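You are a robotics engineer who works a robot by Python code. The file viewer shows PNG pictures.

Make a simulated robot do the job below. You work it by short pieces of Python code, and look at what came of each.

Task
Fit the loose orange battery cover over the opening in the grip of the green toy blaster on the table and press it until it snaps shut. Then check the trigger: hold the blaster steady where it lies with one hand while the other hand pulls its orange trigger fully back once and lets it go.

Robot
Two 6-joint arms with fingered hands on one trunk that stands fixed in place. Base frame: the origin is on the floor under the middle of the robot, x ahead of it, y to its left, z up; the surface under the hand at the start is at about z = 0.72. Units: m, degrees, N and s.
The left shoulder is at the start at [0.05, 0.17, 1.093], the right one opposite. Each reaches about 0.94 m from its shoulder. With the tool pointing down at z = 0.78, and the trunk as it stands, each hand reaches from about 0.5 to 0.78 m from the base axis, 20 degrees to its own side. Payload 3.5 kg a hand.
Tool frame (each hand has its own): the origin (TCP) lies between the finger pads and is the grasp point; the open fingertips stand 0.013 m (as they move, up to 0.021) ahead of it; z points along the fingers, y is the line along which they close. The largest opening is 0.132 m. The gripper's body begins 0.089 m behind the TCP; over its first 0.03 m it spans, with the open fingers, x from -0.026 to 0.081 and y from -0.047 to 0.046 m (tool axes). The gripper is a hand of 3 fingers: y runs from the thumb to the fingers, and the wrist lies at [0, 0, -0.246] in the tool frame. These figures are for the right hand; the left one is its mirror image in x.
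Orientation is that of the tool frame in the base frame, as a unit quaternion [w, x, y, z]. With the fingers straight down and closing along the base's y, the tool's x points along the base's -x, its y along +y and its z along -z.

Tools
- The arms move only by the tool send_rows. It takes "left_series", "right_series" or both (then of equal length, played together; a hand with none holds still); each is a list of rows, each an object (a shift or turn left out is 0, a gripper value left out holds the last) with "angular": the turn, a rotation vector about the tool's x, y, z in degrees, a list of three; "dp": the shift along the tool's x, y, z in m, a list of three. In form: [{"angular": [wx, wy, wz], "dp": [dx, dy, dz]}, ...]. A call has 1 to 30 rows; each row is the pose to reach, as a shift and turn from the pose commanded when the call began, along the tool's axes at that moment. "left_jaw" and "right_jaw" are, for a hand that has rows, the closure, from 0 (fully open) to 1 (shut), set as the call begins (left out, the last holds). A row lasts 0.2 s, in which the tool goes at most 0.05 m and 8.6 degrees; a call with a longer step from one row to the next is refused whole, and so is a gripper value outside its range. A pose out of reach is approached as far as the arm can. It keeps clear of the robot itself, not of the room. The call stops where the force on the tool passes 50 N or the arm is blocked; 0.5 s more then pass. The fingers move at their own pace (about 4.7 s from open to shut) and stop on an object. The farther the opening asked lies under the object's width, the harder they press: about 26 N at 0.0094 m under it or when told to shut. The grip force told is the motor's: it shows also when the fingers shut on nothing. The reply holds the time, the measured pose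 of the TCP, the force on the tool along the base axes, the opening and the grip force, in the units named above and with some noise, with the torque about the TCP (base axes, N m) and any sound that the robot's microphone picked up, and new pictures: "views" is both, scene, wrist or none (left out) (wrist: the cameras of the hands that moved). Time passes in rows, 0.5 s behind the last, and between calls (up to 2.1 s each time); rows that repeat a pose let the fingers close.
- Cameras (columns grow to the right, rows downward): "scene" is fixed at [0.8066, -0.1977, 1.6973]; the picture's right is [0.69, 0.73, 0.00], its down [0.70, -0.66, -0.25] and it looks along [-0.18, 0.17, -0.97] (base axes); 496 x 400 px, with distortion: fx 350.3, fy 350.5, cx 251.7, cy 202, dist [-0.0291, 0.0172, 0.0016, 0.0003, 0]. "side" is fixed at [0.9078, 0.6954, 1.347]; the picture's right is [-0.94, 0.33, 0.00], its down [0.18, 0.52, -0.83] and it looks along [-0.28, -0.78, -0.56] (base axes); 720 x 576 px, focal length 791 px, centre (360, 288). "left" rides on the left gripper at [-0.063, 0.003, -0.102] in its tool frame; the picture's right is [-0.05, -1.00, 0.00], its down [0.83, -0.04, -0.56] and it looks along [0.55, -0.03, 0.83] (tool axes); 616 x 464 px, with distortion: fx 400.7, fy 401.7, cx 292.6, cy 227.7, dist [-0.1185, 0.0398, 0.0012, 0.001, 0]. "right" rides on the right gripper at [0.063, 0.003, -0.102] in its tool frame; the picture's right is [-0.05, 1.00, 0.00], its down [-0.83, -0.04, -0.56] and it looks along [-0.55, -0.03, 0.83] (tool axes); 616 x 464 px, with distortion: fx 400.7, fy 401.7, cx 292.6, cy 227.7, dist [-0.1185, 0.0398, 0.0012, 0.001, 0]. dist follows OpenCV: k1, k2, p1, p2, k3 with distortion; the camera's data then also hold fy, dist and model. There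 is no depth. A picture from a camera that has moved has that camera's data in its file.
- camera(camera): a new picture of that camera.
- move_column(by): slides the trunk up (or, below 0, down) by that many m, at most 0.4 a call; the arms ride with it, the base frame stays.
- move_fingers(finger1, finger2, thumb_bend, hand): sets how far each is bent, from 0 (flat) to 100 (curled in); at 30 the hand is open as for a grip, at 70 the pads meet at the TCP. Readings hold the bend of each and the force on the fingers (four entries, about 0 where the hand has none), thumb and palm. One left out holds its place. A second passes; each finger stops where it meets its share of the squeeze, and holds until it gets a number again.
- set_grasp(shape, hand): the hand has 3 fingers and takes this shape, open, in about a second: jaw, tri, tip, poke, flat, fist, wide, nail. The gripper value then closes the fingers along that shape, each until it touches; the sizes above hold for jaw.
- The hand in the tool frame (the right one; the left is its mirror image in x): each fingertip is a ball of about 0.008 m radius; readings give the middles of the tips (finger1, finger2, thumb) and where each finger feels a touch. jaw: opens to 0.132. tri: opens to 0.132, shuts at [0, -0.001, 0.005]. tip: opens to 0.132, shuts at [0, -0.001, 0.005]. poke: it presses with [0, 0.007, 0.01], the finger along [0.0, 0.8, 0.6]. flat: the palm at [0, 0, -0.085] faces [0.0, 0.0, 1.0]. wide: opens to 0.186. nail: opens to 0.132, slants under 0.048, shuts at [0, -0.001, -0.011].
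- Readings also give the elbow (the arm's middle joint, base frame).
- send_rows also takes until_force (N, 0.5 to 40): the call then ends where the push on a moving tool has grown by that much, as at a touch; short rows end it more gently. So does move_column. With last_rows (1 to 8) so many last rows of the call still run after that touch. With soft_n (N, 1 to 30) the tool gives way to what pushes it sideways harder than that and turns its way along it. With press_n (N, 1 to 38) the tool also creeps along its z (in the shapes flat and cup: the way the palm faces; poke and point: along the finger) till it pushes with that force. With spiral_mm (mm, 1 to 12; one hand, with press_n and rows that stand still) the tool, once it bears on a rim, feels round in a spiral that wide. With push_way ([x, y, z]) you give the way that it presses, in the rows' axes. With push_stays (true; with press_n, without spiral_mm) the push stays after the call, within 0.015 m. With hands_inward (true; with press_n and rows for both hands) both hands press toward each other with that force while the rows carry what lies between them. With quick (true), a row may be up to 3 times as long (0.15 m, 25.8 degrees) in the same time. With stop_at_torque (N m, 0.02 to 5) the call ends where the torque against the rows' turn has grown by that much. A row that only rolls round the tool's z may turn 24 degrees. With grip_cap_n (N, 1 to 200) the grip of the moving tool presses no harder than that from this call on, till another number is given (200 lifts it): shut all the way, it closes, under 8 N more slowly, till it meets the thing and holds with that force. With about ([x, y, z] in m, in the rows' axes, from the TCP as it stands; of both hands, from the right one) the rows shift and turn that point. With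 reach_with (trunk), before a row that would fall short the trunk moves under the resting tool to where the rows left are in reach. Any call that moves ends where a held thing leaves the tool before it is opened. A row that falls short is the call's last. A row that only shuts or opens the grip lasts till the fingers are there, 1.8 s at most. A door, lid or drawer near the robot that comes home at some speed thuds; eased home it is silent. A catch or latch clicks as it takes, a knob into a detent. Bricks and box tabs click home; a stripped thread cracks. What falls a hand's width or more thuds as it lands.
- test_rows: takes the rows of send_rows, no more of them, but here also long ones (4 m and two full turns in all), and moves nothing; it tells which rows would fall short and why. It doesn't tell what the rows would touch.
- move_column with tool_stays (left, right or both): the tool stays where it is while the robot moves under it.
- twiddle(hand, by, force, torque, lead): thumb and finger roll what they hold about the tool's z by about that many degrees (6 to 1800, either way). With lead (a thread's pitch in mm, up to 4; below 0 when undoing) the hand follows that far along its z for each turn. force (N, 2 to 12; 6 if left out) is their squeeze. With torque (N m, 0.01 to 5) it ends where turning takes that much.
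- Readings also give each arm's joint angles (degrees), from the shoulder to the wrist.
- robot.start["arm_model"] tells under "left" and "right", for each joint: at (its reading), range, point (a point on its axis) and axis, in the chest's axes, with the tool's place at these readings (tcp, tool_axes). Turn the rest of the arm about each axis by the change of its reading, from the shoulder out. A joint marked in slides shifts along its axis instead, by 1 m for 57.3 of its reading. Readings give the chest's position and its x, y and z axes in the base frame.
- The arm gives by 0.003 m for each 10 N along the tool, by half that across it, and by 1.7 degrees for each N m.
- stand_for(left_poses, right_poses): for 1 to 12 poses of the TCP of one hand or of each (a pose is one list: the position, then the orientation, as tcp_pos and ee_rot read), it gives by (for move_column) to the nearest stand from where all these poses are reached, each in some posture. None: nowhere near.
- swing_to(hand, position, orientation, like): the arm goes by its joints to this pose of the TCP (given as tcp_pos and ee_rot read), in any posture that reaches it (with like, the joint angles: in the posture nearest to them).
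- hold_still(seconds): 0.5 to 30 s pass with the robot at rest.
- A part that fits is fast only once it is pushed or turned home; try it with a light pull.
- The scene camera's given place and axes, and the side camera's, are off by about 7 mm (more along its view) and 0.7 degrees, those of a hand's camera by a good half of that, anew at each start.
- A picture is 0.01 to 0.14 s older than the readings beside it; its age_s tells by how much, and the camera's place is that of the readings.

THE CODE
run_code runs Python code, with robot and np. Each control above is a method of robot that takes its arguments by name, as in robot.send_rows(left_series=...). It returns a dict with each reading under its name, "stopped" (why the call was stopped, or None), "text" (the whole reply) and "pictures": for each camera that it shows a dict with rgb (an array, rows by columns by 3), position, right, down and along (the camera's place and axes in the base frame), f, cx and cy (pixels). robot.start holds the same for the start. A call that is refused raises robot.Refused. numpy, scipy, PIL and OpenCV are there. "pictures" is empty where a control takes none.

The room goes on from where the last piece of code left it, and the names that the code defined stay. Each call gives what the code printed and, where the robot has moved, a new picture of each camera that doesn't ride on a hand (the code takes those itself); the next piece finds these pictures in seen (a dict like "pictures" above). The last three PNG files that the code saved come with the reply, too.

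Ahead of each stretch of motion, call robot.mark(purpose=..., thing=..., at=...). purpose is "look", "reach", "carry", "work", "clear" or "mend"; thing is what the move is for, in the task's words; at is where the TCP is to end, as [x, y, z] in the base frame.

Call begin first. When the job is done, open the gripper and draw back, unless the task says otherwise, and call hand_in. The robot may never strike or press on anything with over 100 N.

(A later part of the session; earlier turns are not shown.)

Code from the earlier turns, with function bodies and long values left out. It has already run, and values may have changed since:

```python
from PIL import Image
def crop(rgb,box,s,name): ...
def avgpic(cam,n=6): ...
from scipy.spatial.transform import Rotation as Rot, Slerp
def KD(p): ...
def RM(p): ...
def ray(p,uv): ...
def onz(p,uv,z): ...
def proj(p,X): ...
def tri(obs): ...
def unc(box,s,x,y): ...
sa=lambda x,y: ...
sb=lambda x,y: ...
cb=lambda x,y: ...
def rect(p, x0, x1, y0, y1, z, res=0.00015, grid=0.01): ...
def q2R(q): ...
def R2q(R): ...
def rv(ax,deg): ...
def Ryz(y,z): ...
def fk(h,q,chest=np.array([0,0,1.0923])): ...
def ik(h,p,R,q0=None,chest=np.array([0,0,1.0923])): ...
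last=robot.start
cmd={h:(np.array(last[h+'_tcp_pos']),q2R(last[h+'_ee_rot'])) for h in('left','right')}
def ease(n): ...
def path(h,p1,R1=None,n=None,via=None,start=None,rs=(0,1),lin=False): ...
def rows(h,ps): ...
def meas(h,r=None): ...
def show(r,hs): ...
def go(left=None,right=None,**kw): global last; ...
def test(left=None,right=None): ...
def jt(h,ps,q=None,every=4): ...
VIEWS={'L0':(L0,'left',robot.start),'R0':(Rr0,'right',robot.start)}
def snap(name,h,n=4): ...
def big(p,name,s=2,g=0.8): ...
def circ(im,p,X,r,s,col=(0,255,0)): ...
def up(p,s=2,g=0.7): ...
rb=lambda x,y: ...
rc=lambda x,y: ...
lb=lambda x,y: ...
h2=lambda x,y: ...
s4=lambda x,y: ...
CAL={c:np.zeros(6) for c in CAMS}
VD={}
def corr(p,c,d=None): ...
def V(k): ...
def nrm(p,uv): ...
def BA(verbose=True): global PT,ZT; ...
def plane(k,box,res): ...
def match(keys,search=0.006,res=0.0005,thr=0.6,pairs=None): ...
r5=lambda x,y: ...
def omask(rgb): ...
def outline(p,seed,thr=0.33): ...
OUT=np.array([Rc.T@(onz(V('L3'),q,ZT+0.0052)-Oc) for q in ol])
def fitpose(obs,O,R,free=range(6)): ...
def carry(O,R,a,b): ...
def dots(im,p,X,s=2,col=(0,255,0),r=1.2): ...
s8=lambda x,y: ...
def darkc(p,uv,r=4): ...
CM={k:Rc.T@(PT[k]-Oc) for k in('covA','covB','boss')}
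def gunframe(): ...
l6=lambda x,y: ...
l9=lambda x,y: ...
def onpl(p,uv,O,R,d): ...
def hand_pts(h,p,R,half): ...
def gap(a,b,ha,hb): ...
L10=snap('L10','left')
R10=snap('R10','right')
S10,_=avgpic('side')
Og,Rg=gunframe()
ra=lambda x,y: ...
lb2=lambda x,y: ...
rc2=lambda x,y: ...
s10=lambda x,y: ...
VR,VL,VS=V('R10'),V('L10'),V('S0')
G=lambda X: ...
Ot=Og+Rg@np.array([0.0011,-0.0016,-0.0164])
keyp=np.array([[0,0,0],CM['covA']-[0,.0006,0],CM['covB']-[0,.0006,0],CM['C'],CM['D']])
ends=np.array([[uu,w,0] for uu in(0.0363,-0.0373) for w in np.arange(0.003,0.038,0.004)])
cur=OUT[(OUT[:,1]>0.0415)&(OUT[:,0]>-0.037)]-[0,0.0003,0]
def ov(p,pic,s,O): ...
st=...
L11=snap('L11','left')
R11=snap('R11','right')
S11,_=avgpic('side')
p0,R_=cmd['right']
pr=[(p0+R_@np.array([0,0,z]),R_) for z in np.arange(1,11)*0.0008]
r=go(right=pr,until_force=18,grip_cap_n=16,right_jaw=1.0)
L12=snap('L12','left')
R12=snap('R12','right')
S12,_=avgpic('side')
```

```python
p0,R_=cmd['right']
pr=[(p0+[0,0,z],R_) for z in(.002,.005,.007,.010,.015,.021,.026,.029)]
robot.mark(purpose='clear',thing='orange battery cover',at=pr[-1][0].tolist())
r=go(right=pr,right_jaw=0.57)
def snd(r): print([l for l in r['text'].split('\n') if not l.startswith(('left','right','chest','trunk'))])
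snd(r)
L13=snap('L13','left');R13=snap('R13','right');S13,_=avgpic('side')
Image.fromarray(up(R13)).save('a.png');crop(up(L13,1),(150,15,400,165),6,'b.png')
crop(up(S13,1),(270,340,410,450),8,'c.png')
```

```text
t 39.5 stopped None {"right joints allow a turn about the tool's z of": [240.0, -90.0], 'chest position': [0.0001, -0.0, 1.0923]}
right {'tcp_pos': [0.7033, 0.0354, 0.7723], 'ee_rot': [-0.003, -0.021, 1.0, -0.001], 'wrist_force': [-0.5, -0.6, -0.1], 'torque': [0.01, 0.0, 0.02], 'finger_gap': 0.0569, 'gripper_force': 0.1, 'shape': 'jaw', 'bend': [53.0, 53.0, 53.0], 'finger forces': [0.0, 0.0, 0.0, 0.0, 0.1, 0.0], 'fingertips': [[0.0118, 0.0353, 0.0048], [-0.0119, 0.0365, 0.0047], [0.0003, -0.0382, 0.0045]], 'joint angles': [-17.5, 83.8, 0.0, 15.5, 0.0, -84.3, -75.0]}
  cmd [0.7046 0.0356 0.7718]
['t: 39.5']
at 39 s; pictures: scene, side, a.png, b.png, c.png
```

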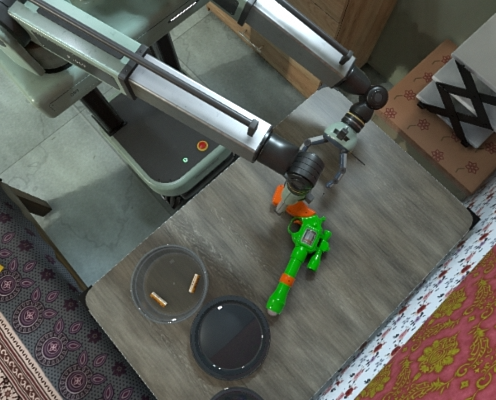

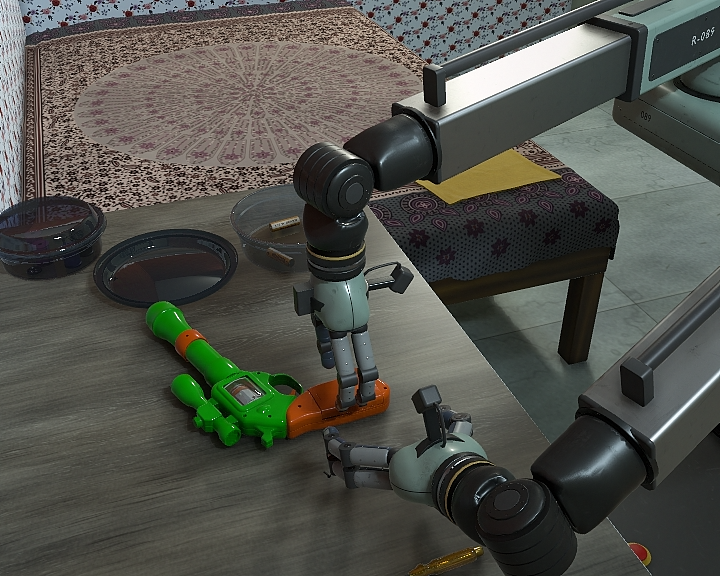

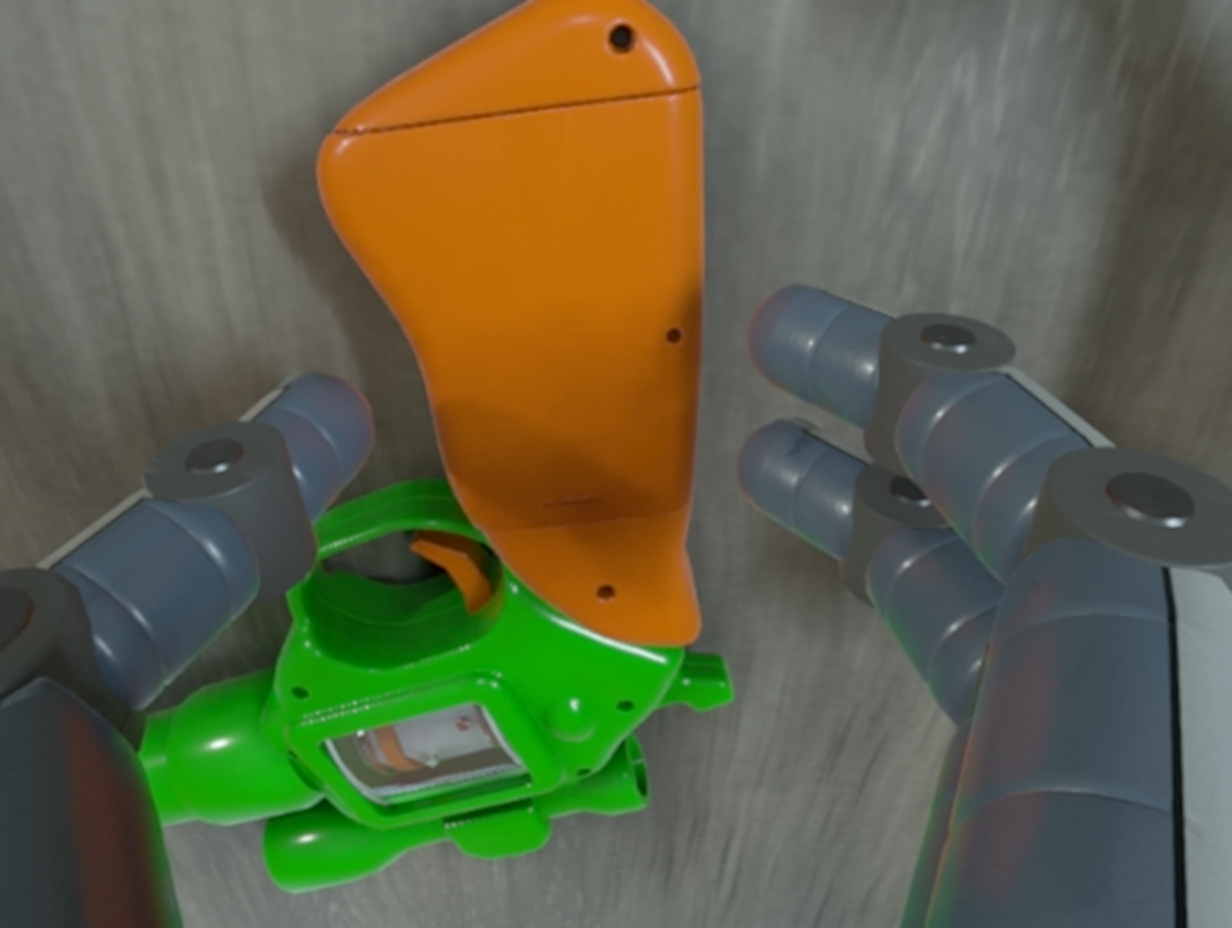

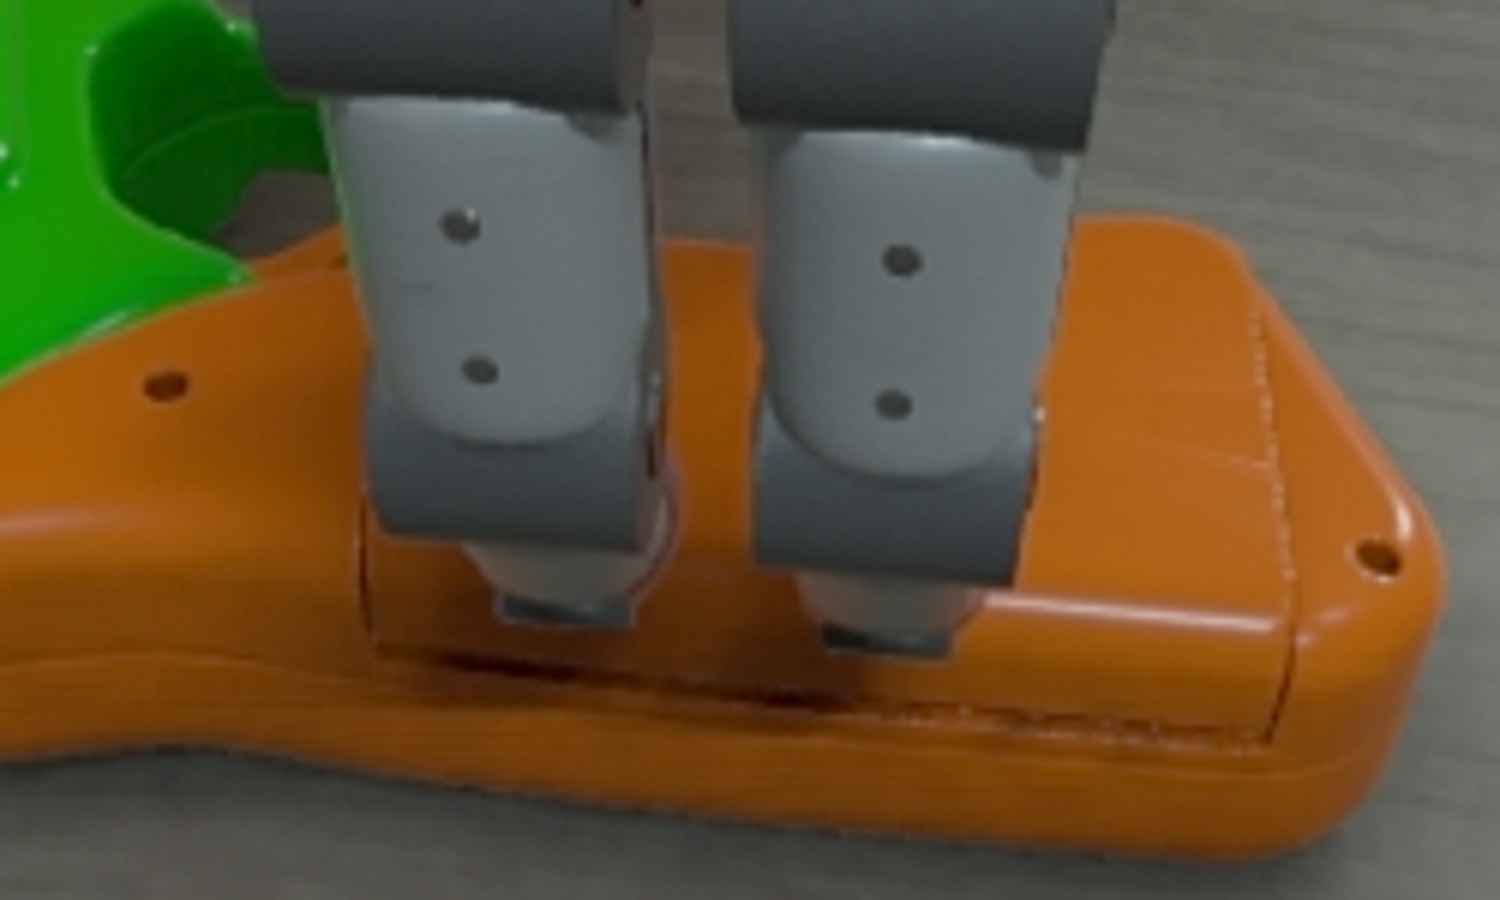

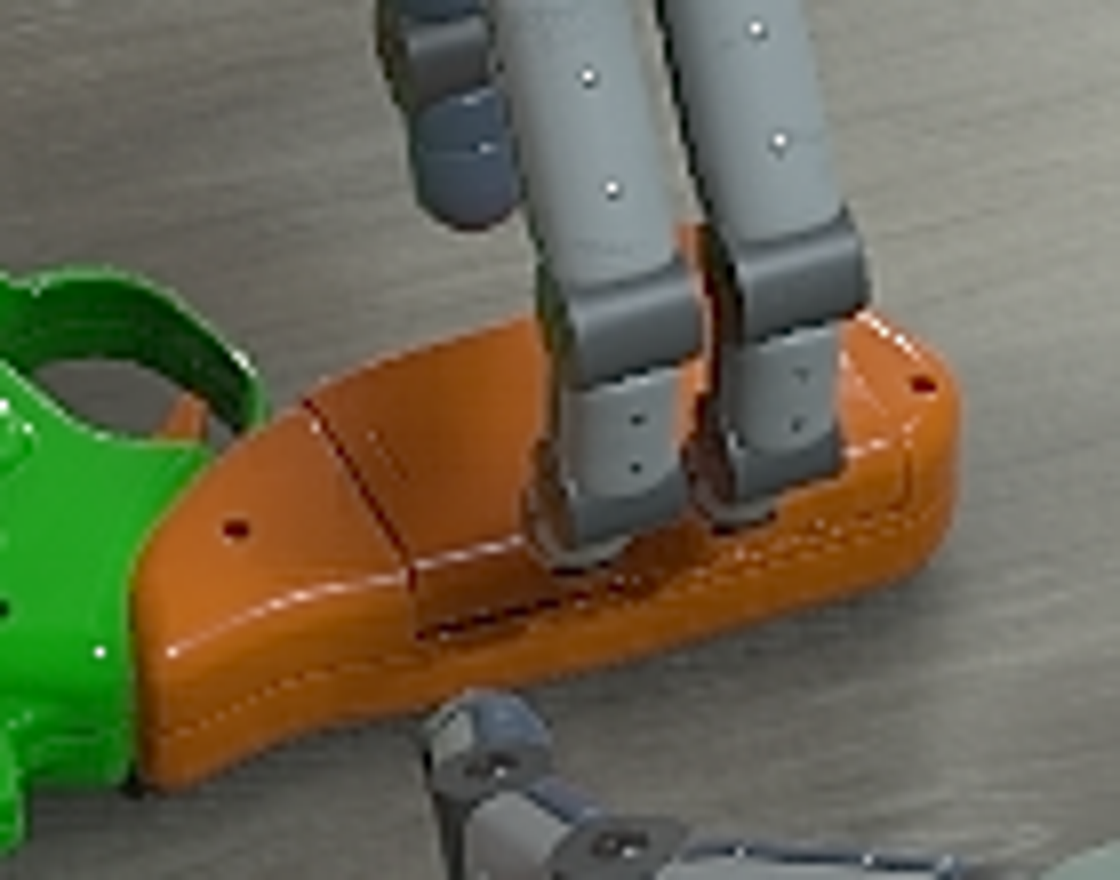

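```python
p0,R_=cmd['right']; p1=np.array([0.699,0.0315,0.7712])
pr=path('right',p1,None,8)+[(p1-[0,0,z],R_) for z in np.arange(1,17)*0.0015]
robot.mark(purpose='work',thing='orange battery cover',at=[0.699,0.0315,0.763])
r=go(right=pr,right_jaw=0.95,until_force=25);snd(r)
L14=snap('L14','left');R14=snap('R14','right');S14,_=avgpic('side')
Image.fromarray(up(R14)).save('a.png');crop(up(L14,1),(150,15,400,165),6,'b.png')
crop(up(S14,1),(270,340,410,450),8,'c.png')
```

```text
t 45.5 stopped stopped in row 23 (right hand): the force on the tool changed by as much as was asked; the commanded pose now lies on the row's line, as far along as the tool got {"right joints allow a turn about the tool's z of": [240.0, -90.0], 'chest position': [-0.0002, 0.0001, 1.0919], 'heard': 'snap', 'stopped in row 23 (right hand)': "the force on the tool changed by as much as was asked; the commanded pose now lies on the row's line, as far along as the tool got"}
Traceback (most recent call last):
  File "code35", line 5, in <module>
    r=go(right=pr,right_jaw=0.95,until_force=25);snd(r)
  File "code6", line 57, in go
    show(r,[h for h,ps in(('left',left),('right',right)) if ps]); return r
    ~~~~^^^^^^^^^^^^^^^^^^^^^^^^^^^^^^^^^^^^^^^^^^^^^^^^^^^^^^^^
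  File "code6", line 47, in show
    print(h,{k[len(h)+1:]:(np.array(v).tolist()) for k,v in r.items() if k.startswith(h+'_') and 'elbow' not in k})
                           ~~~~~~~~^^^
ValueError: setting an array element with a sequence. The requested array has an inhomogeneous shape after 1 dimensions. The detected shape was (3,) + inhomogeneous part.
at 46 s; pictures: scene, side
```

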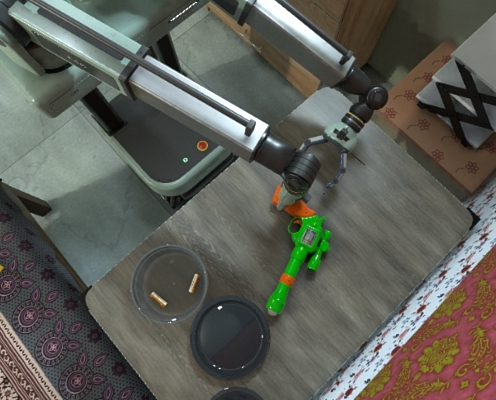

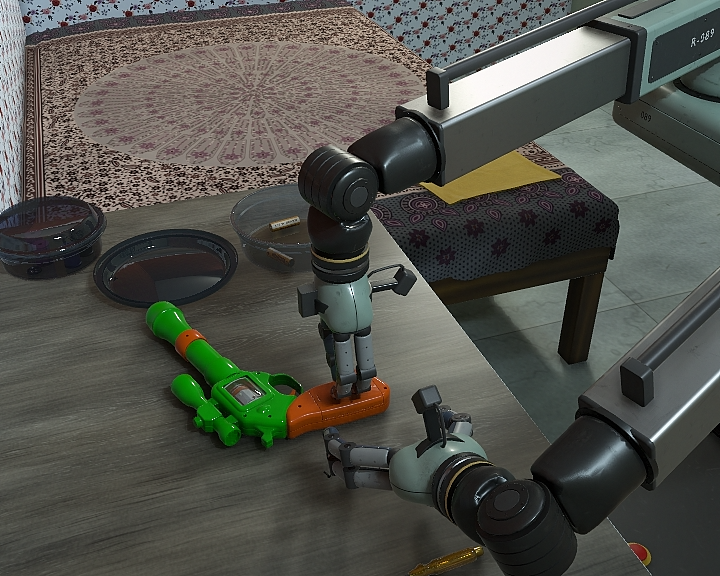

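```python
def show(r,hs):
    print('t',r.get('t'),'stopped',r['stopped'],{k:v for k,v in r.items() if not k.startswith(('left_','right_','chest a','trunk','stopped')) and k not in('text','pictures','t')})
    for h in hs:
        print(h,{k[len(h)+1:]:v for k,v in r.items() if k.startswith(h+'_') and 'elbow' not in k}); print('  cmd',cmd[h][0])
show(last,['right'])
L14=snap('L14','left');R14=snap('R14','right');S14,_=avgpic('side')
Image.fromarray(up(R14)).save('a.png');crop(up(L14,1),(150,15,400,165),6,'b.png')
crop(up(S14,1),(270,340,410,450),8,'c.png')
```

```text
t 45.5 stopped stopped in row 23 (right hand): the force on the tool changed by as much as was asked; the commanded pose now lies on the row's line, as far along as the tool got {"right joints allow a turn about the tool's z of": [240.0, -90.0], 'chest position': [-0.0002, 0.0001, 1.0919], 'heard': 'snap'}
right {'tcp_pos': [0.6996, 0.0317, 0.7659], 'ee_rot': [-0.002, -0.022, 1.0, -0.004], 'wrist_force': [-0.9, 1.2, 3.6], 'torque': [-0.04, -0.02, -0.02], 'finger_gap': 0.0058, 'gripper_force': 0.1, 'shape': 'jaw', 'bend': [68.0, 68.0, 69.0], 'finger forces': [0.1, 0.6, 0.0, 0.0, 3.8, 0.1], 'fingertips': [[0.0118, 0.0113, 0.0054], [-0.0119, 0.0112, 0.0063], [-0.0001, -0.0118, 0.004]], 'touch': [None, [-0.0159, 0.01, 0.0147], [-0.0042, -0.0141, 0.015]], 'joint angles': [-17.4, 83.3, 0.0, 15.2, -0.2, -83.6, -75.1]}
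  cmd [0.6996 0.0317 0.7659]
at 46 s; pictures: a.png, b.png, c.png
```

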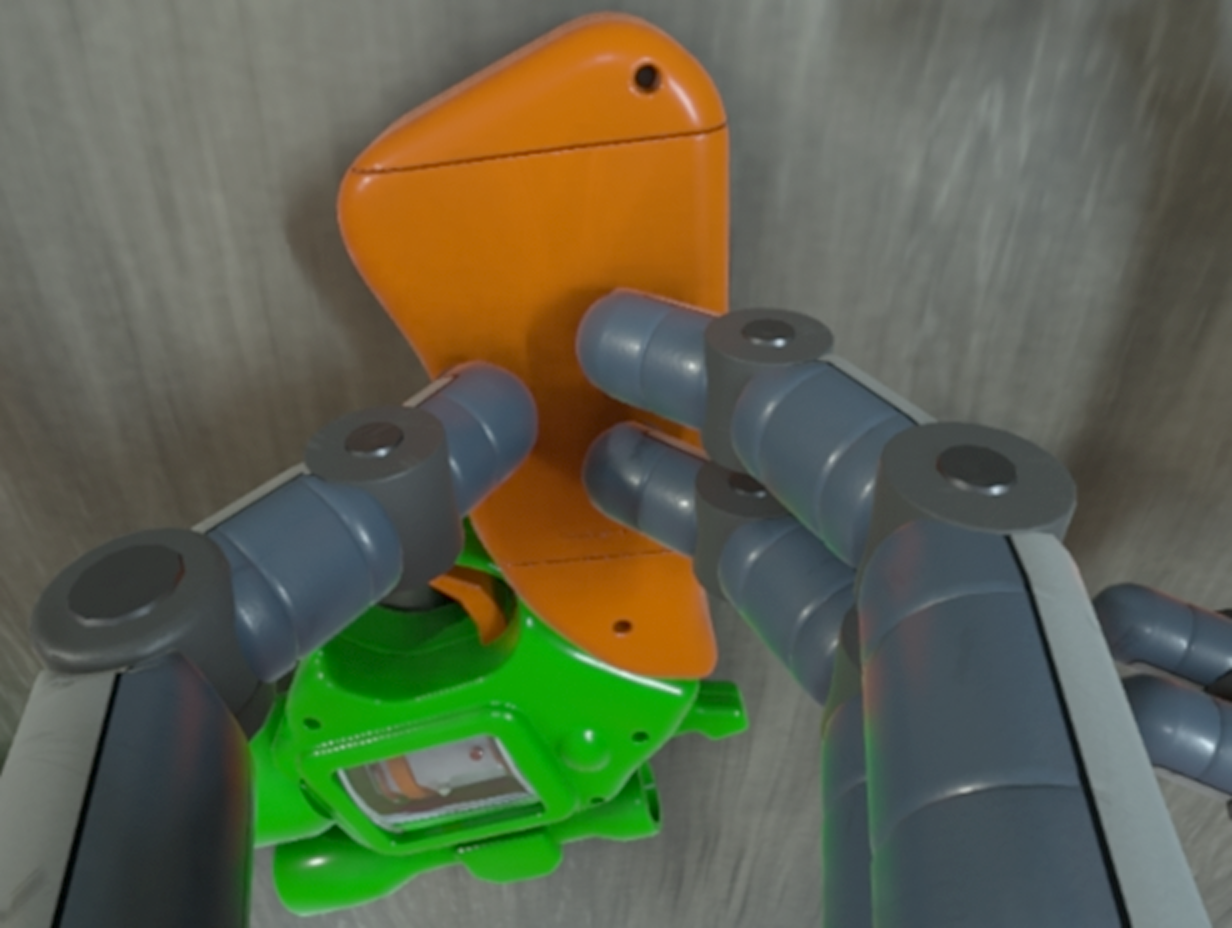

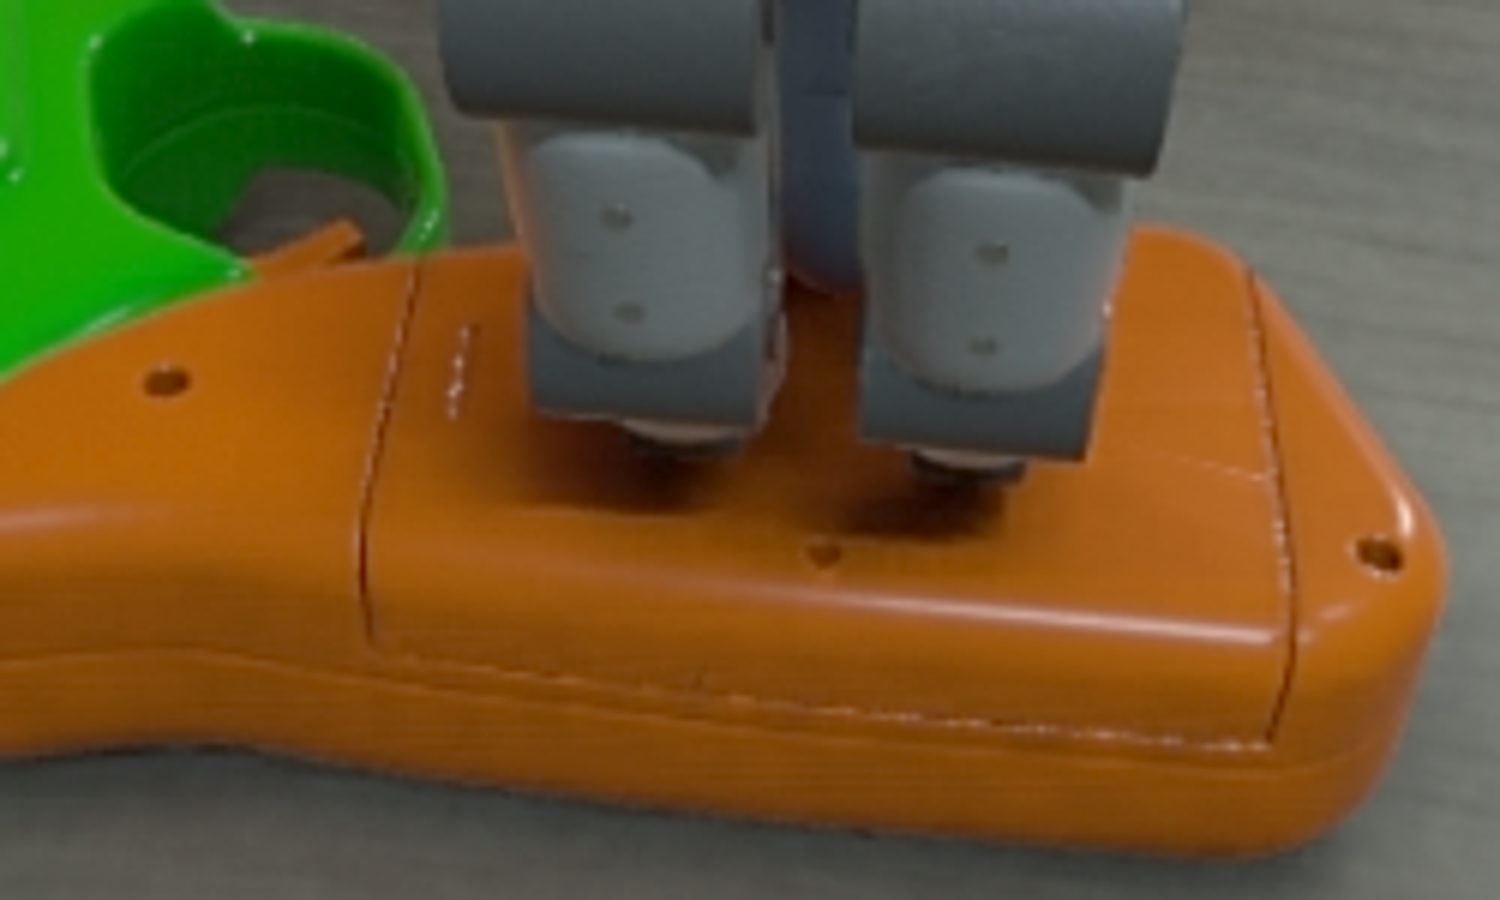

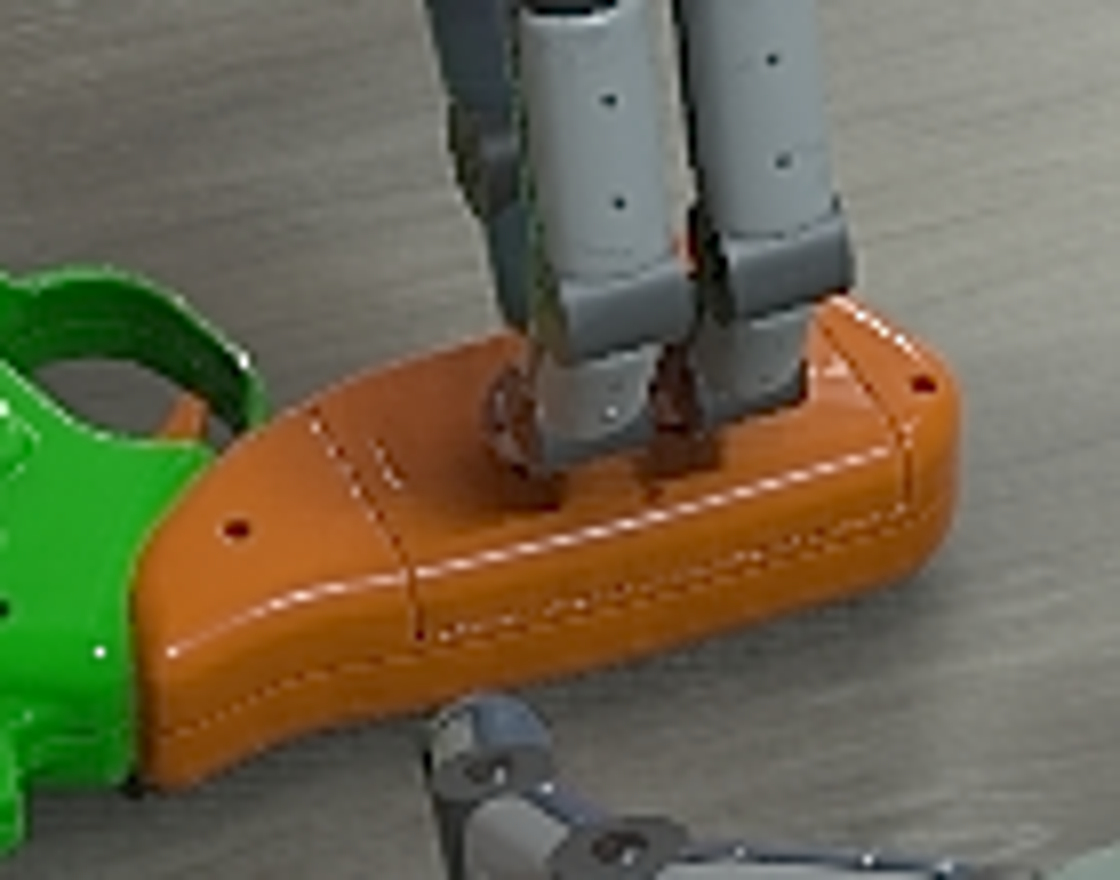

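```python
TR={}
for nme,o in {'tip':[(VR,rc2(272,318)),(V('R1'),rb(243,992)),(V('L9'),l9(440,252)),(VS,sb(268,268))],'knee':[(VR,rc2(390,410)),(V('R1'),rb(298,1020))],'root':[(VR,rc2(478,562)),(V('R1'),rb(335,1085))]}.items():
    TR[nme],e_=tri(o);print(nme,TR[nme],e_)
VD['L14']=VD['L10']
for k,q in{'hole1':(177.6,78.4),'hole3':(379.8,107),'hole4':(107.3,77.5)}.items(): print(k,onz(V('L14'),darkc(L14,q,6),PT[k][2])-PT[k])
b=(0.725,0.795,-0.035,0.035)
for z,nm in((0.7405,'a.png'),(0.7465,'b.png')):
    ims=[rect(V(k),*b,z,res=0.00014) for k in('C0','S0','R1','R10','L14','R12')]
    Image.fromarray(np.vstack([np.hstack(ims[:3]),np.hstack(ims[3:])])).save(nm)
```

```text
tip [0.7486 0.0027 0.7413] [0.0005, 0.0003, 0.0005, 0.0004]
knee [0.7558 0.0093 0.7411] [0.0001, 0.0001]
root [0.7685 0.0134 0.7411] [0.0, 0.0]
hole1 [ 0.0003 -0.0005  0.    ]
hole3 [-0.0002  0.0016  0.    ]
hole4 [ 0.0008 -0.001   0.    ]
at 46 s; pictures: a.png, b.png
```

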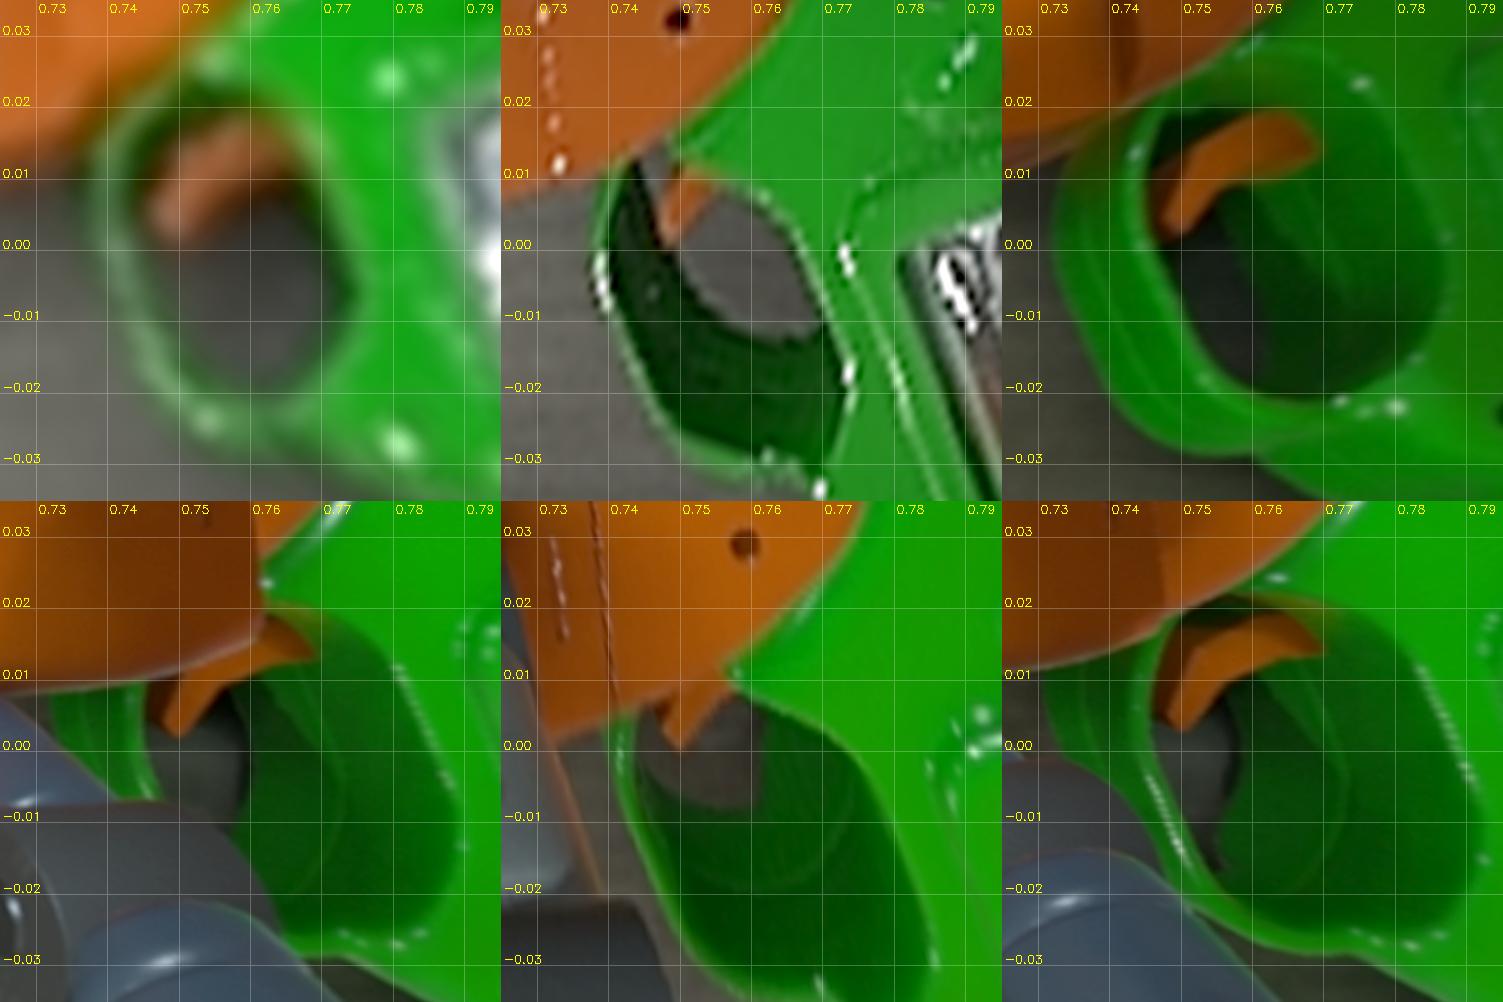

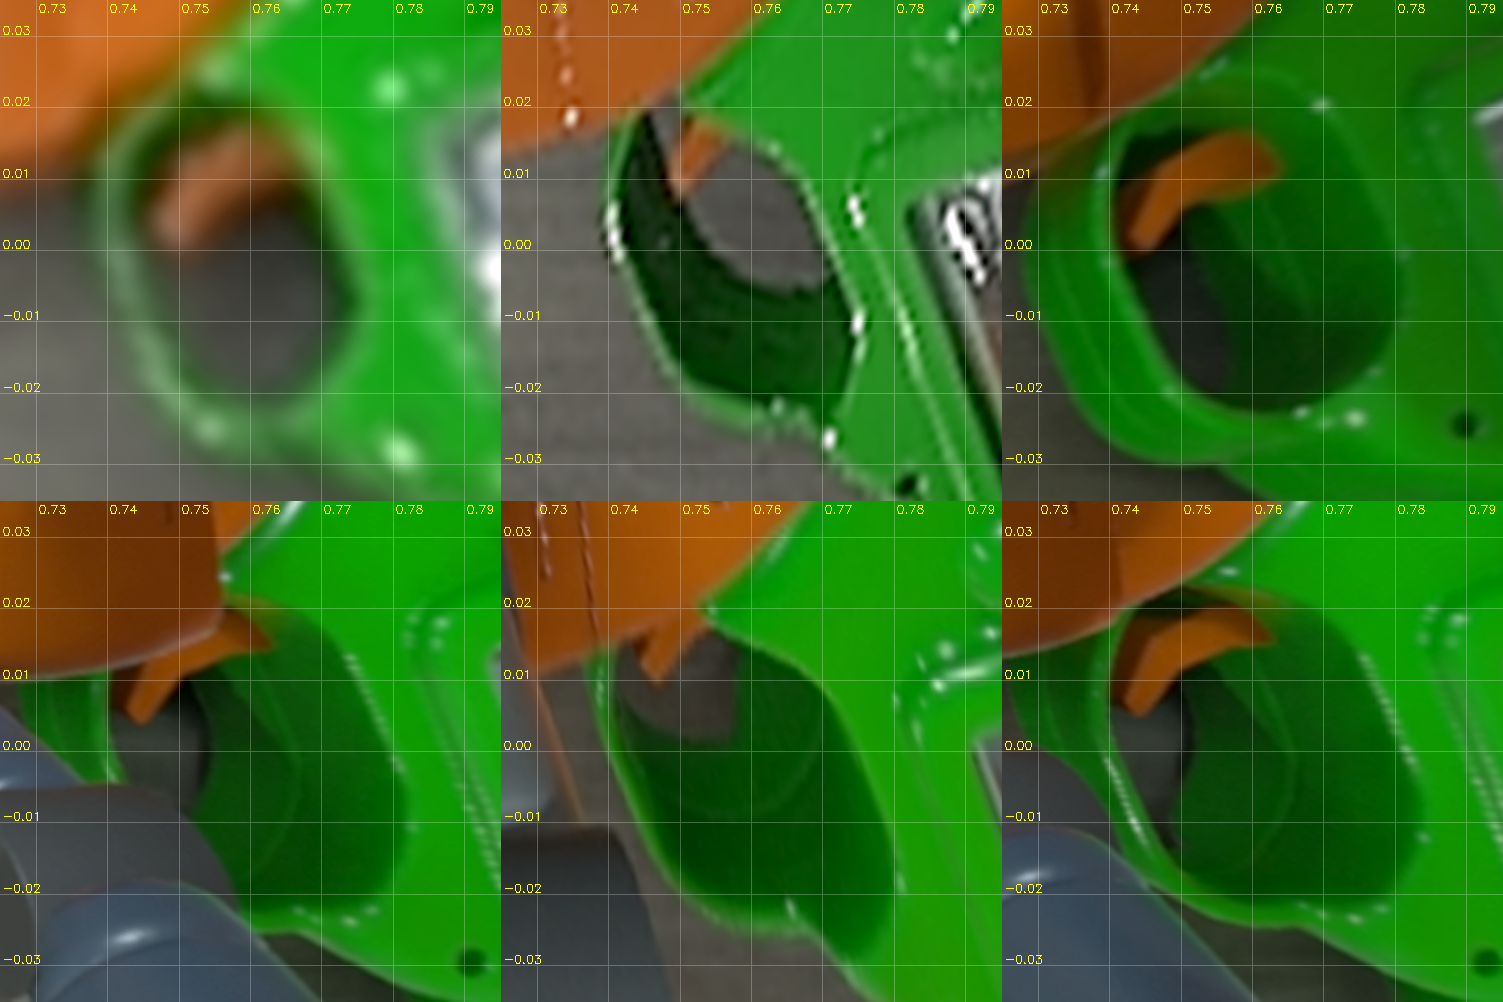

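```python
def toolcam(k):
    p,h,r_=VIEWS[k]; q=corr(p,CAL[h]); t,R=meas(h,r_); s=1 if h=='right' else -1
    t=p['position']-R@np.array([s*0.0627,0.0031,-0.1018])
    q['position']=R.T@(q['position']-t)
    for a in('right','down','along'): q[a]=R.T@q[a]
    return q
def onx(p,uv,x): o,d=ray(p,uv);return (o+d*(x-o[0])/d[0])[1:]
for k,th,fi in[('R14',[(374,440),(125,584)],[(769,332),(976,470)]),('R10',[(251,452),(5,615)],[(903,335),(1107,490)]),('R6',[(173,461)],[(997,340),(1186,503)]),('R1',[(25,466)],[(1122,346),(1205,510)])]:
    q=toolcam(k);r_=VIEWS[k][2];print(k,r_['right_bend'],'thumb',r_['right_fingertips'][2][1:],[onx(q,h2(*a),0.0115) for a in th],'finger',r_['right_fingertips'][0][1:],[onx(q,h2(*a),0.0232) for a in fi])
q=toolcam('L9');r_=VIEWS['L9'][2];print(r_['left_bend'],r_['left_fingertips'],[onx(q,h2(*a),-0.0115) for a in[(1022,443),(1190,615)]],onx(q,h2(88,331),-0.0232))
q=toolcam('L0');print([onx(q,a,-0.0115) for a in[(548,224),(570,305)]])
```

```text
R14 [68.0, 68.0, 69.0] thumb [-0.0118, 0.004] [array([-0.0224, -0.0151]), array([-0.0437, -0.0407])] finger [0.0113, 0.0054] [array([ 0.0268, -0.0134]), array([ 0.0399, -0.0427])]
R10 [57.0, 57.0, 56.0] thumb [-0.0327, 0.0037] [array([-0.038 , -0.0171]), array([-0.0549, -0.0452])] finger [0.0295, 0.0052] [array([ 0.0422, -0.0159]), array([ 0.0501, -0.0466])]
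R6 [48.0, 48.0, 48.0] thumb [-0.0463, 0.0038] [array([-0.0486, -0.0183])] finger [0.0446, 0.0051] [array([ 0.0523, -0.0176]), array([ 0.0557, -0.0486])]
R1 [30.0, 30.0, 30.0] thumb [-0.0756, 0.0045] [array([-0.0697, -0.0176])] finger [0.0741, 0.0051] [array([ 0.0668, -0.0199]), array([ 0.0571, -0.0498])]
[40.0, 40.0, 41.0] [[-0.0121, 0.057, 0.005], [0.0121, 0.0574, 0.0049], [0.0006, -0.0587, 0.0044]] [array([-0.0581, -0.0205]), array([-0.0615, -0.0517])] [ 0.0574 -0.0233]
[array([-0.0687, -0.0209]), array([-0.0564, -0.0511])]
at 46 s; pictures: none, as the robot has not moved
```

```python
bdir=np.array([-0.296,0.955,0]);bdir/=np.linalg.norm(bdir);yh=np.array([bdir[1],-bdir[0],0]);Z=np.array([0,0,1.])
a=np.radians(28);Rt=Ryz(np.cos(a)*yh+np.sin(a)*Z,np.sin(a)*yh-np.cos(a)*Z);Rt=rv(yh,10)@Rt
TH=np.array([0,-0.0755,0.0045]); ball=np.array([0.7595,-0.0072,0.7375])
pt=ball-Rt@TH;print(pt,Rt,'wrist',pt-0.246*Rt[:,2])
ug=np.array([np.cos(.105),np.sin(.105),0]);wg=np.array([ug[1],-ug[0],0])
RLk=rv(ug,-4)@rv(wg,20)@Ryz(wg,-Z); pk=np.array([0.7043,0.0367,0.7372])-RLk@[0,-0.001,0.0045]
print(pk,RLk,'wrist',pk-0.246*RLk[:,2]);print([pk+RLk@f for f in([-.012,.031,.005],[.012,.031,.005],[0,-.033,.004])])
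p0,_=cmd['right']; hov=0.03
pr=path('right',pt+hov*Z,Rt,26,via=[p0+[0,0,0.05],[0.74,-0.01,0.83],pt+[0,0,0.06]],rs=(0.04,0.97));pr+=pr[-1:]*4
q0,_=cmd['left']
pl=[cmd['left']]*6+path('left',pk+0.028*Z,RLk,24,via=[q0+[-0.01,0,0.04],pk+[0,0.01,0.085]],rs=(0.03,0.95))
txt=robot.test_rows(left_series=rows('left',pl),right_series=rows('right',pr))['text'];print(txt)
q=jt('left',pl,every=5);jt('left',[(pk,RLk)],q);q=jt('right',pr,every=3);jt('right',[(pt,Rt),(pt+0.02*bdir,Rt)],q,1)
def allpts(h,p,R,half):
    P_,r_=hand_pts(h,p,R,half);w=p-0.246*R[:,2];s=np.array([0.05,0.17 if h=='left' else -0.17,1.093])
    F=np.array([w+(s-w)*k for k in np.linspace(0.05,0.6,12)]);return np.vstack([P_,F]),np.r_[r_,[0.055]*12]
def gap2(a,b,ha,hb):
    A_,ra_=allpts('left',*a,ha);B_,rb_=allpts('right',*b,hb);D=np.linalg.norm(A_[:,None]-B_[None],axis=2)-ra_[:,None]-rb_[None];return round(float(D.min()),3),tuple(int(i) for i in np.unravel_index(D.argmin(),D.shape))
hb=[min(.075,.012+.0028*i) for i in range(30)]
print([gap2(a,b,.047,h_) for a,b,h_ in zip(pl,pr,hb)]);print(gap2((pk,RLk),(pt+0.018*bdir,Rt),.032,.07),gap2((pk,RLk),pr[-1],.047,.07))
print('low R',np.array([min((p+R@[0,-h_,.005])[2],(p+R@[0,h_,.005])[2]) for (p,R),h_ in zip(pr,hb)]))
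print('low L',np.array([(hand_pts('left',p,R,.047)[0][:,2]-hand_pts('left',p,R,.047)[1]).min() for p,R in pl]))
```

```text
[0.8232 0.0054 0.7763] [[-0.2916  0.8675  0.403 ]
 [ 0.9407  0.1835  0.2854]
 [ 0.1736  0.4623 -0.8695]] wrist [ 0.724  -0.0648  0.9902]
[0.7028 0.0358 0.7415] [[ 0.932   0.1046  0.347 ]
 [ 0.1222 -0.9921 -0.0293]
 [ 0.3412  0.0698 -0.9374]] wrist [0.6175 0.0431 0.9721]
[array([0.6966, 0.0035, 0.7349]), array([0.719 , 0.0064, 0.7431]), array([0.7008, 0.0685, 0.7354])]
every row is in reach
left fingertips at the last pose, as now bent (base frame): [[0.7, -0.023, 0.765], [0.722, -0.02, 0.774], [0.699, 0.094, 0.762]]
right fingertips at the last pose, as now bent (base frame): [[0.83, 0.02, 0.806], [0.837, -0.002, 0.8], [0.813, 0.004, 0.794]]
left 0 [ 17.4  70.6   0.   14.9  65.5 -92.6 -22.1]
left 5 [ 17.4  70.6   0.   14.9  65.5 -92.6 -22.1]
left 10 [ 16.2  73.4   0.   14.7  60.1 -93.4 -26.6]
left 15 [  8.9  81.    0.   13.7  40.8 -90.6 -43.2]
left 20 [ -3.2  85.    0.   11.7  17.1 -78.2 -60. ]
left 25 [-11.9  82.2   0.    9.7  -1.6 -62.9 -69.4]
left 29 [-12.6  81.   -0.    9.7  -3.1 -60.8 -69.6]
left 0 [-12.6  78.3  -0.   10.   -3.2 -58.2 -69.5]
right 0 [-17.4  83.3  -0.   15.3  -0.4 -83.7 -75.1]
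right 3 [-17.1  84.2  -0.   15.2   0.1 -84.2 -74. ]
right 6 [-15.5  85.5  -0.   14.8   3.3 -83.2 -66.9]
right 9 [-13.   86.7  -0.   14.6   7.2 -80.8 -57.1]
right 12 [-10.6  87.3  -0.   14.9  11.  -76.6 -45.7]
right 15 [ -9.1  86.9  -0.   15.3  13.8 -70.8 -33.5]
right 18 [ -8.6  85.9  -0.   15.5  15.  -64.6 -22. ]
right 21 [ -8.8  84.6  -0.   15.3  15.1 -59.5 -13.1]
right 24 [ -8.8  84.   -0.   15.3  15.  -58.  -10.9]
right 27 [ -8.8  84.   -0.   15.3  15.1 -57.9 -10.9]
right 29 [ -8.8  84.   -0.   15.3  15.1 -57.9 -10.9]
right 0 [ -8.8  81.5  -0.   15.5  15.5 -55.5 -11.7]
right 1 [-10.5  81.4  -0.   15.3  14.6 -55.1  -9.8]
[(0.055, (0, 7)), (0.054, (0, 7)), (0.052, (0, 5)), (0.051, (0, 5)), (0.051, (0, 5)), (0.052, (0, 5)), (0.054, (0, 5)), (0.058, (0, 6)), (0.058, (0, 6)), (0.055, (0, 1)), (0.053, (0, 1)), (0.053, (0, 1)), (0.056, (0, 1)), (0.063, (5, 1)), (0.068, (5, 1)), (0.069, (7, 9)), (0.049, (7, 9)), (0.032, (7, 9)), (0.025, (7, 9)), (0.024, (8, 9)), (0.025, (10, 9)), (0.018, (5, 4)), (0.01, (5, 4)), (0.001, (6, 4)), (-0.007, (6, 4)), (-0.011, (6, 4)), (-0.013, (6, 4)), (-0.013, (6, 4)), (-0.012, (6, 4)), (-0.012, (6, 4))]
(-0.011, (6, 4)) (0.001, (8, 4))
low R [0.7615 0.7636 0.767  0.7716 0.7765 0.7818 0.787  0.792  0.7965 0.8003 0.8031 0.805  0.8058 0.8055 0.8041 0.8018 0.7986 0.7947 0.7902 0.7854 0.7806
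 0.7759 0.7717 0.769  0.7677 0.7673 0.7673 0.7673 0.7673 0.7673]
low L [0.753  0.753  0.753  0.753  0.753  0.753  0.7535 0.755  0.7579 0.7629 0.7689 0.7724 0.774  0.7755 0.7768 0.7778 0.7784 0.7786 0.7782 0.7772 0.7756
 0.7735 0.771  0.7681 0.765  0.7621 0.7587 0.7554 0.7533 0.7525]
at 46 s; pictures: scene, side
```

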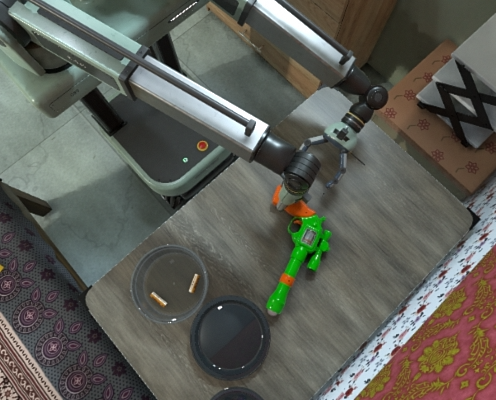

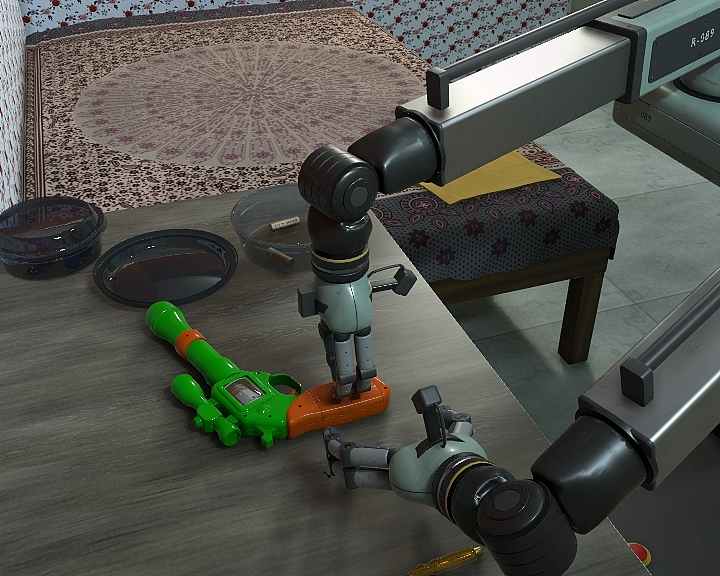

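```python
def hand_pts(h,p,R,half):
    s=1 if h=='right' else -1
    td=np.interp(half,[.012,.0327,.046,.0587,.0756],[.0224,.038,.0486,.058,.069]);tp=np.interp(half,[.012,.0327,.046,.0587,.0756],[.0437,.055,.059,.0615,.058])
    fd=np.interp(half,[.011,.0295,.0446,.074],[.027,.042,.052,.067]);fp=np.interp(half,[.011,.0295,.0446,.074],[.04,.05,.056,.057])
    P_=[(x,half,0.005,.009) for x in(-.012,.012)]+[(0,-half,.005,.009),(0,-td,-.018,.013),(0,-tp,-.048,.015)]+[(x,fd,-.018,.013) for x in(-.012,.012)]+[(x,fp,-.047,.014) for x in(-.012,.012)]+[(s*.066,0,-.108,.02),(0,0,-.125,.045),(-s*.04,0,-.12,.02),(0,0,-.18,.042),(0,0,-.246,.06),(0,-.047,-.07,.014),(0,-.035,-.09,.017)]
    P_=np.array(P_);return p+P_[:,:3]@R.T,P_[:,3]
pk=pk-0.004*ug
pr=path('right',pt+hov*Z,Rt,26,via=[p0+[0,0,0.05],[0.74,-0.015,0.83],pt+[0,0,0.06]],rs=(0.04,0.97));pr+=pr[-1:]*4
pl=[cmd['left']]*7+path('left',pk,RLk,23,via=[q0+[-0.015,0,0.04],pk+[-0.025,0.02,0.085],pk+[-0.018,0,0.06]],rs=(0.02,0.9))
txt=robot.test_rows(left_series=rows('left',pl),right_series=rows('right',pr))['text'];print(txt)
print([gap2(a,b,.047,h_) for a,b,h_ in zip(pl,pr,hb)]);print(gap2((pk,RLk),(pt+0.018*bdir,Rt),.032,.075),gap2((pk,RLk),pr[-1],.047,.075))
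for (p,R),(p_,R__) in zip(pl[18:],pl[17:]): print(*[p+R@f for f in([-.012,.047,.005],[.012,.047,.005],[0,-.048,.004])],round(np.degrees(Rot.from_matrix(R@R__.T).magnitude()),1))
```

```text
every row is in reach
left fingertips at the last pose, as now bent (base frame): [[0.696, -0.023, 0.737], [0.718, -0.02, 0.746], [0.695, 0.093, 0.734]]
right fingertips at the last pose, as now bent (base frame): [[0.83, 0.02, 0.806], [0.837, -0.002, 0.8], [0.813, 0.004, 0.794]]
[(0.046, (0, 7)), (0.046, (0, 7)), (0.046, (0, 7)), (0.048, (0, 5)), (0.048, (0, 5)), (0.049, (0, 5)), (0.053, (0, 5)), (0.057, (0, 6)), (0.059, (0, 6)), (0.059, (0, 1)), (0.057, (0, 1)), (0.057, (0, 1)), (0.061, (0, 1)), (0.068, (0, 1)), (0.075, (5, 6)), (0.067, (7, 9)), (0.048, (7, 9)), (0.036, (7, 9)), (0.035, (7, 9)), (0.034, (8, 9)), (0.029, (6, 4)), (0.023, (6, 4)), (0.022, (6, 4)), (0.025, (6, 4)), (0.018, (13, 18)), (0.017, (13, 18)), (0.019, (13, 18)), (0.02, (13, 18)), (0.022, (13, 18)), (0.022, (13, 18))]
(-0.002, (13, 17)) (0.022, (13, 18))
[0.699  0.0279 0.8229] [0.7174 0.0419 0.8165] [0.6471 0.0999 0.787 ] 9.0
[0.6955 0.0157 0.8164] [0.7155 0.0285 0.8129] [0.6534 0.0953 0.7839] 9.0
[0.6926 0.0058 0.8076] [0.7139 0.017  0.8069] [0.6603 0.0916 0.7798] 8.7
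[ 0.6904 -0.0016  0.797 ] [0.7125 0.0077 0.7989] [0.6674 0.0887 0.7749] 8.3
[ 0.6889 -0.0067  0.7852] [0.7114 0.0006 0.7895] [0.6744 0.0866 0.7695] 7.7
[ 0.688  -0.0098  0.773 ] [ 0.7106 -0.0045  0.7792] [0.681  0.0853 0.7637] 7.0
[ 0.6878 -0.0113  0.7612] [ 0.7102 -0.0078  0.7689] [0.6871 0.0844 0.7579] 6.2
[ 0.6894 -0.0121  0.7523] [ 0.7118 -0.0092  0.7605] [0.6903 0.0836 0.7507] 1.6
[ 0.6915 -0.0126  0.7456] [ 0.7138 -0.0097  0.7537] [0.6924 0.0831 0.744 ] 0.0
[ 0.693  -0.0128  0.7404] [ 0.7154 -0.0098  0.7486] [0.6939 0.083  0.7388] 0.0
[ 0.694  -0.0128  0.7371] [ 0.7164 -0.0099  0.7453] [0.6949 0.0829 0.7355] 0.0
[ 0.6943 -0.0128  0.736 ] [ 0.7167 -0.0099  0.7442] [0.6952 0.0829 0.7344] 0.0
at 46 s; pictures: scene, side
```

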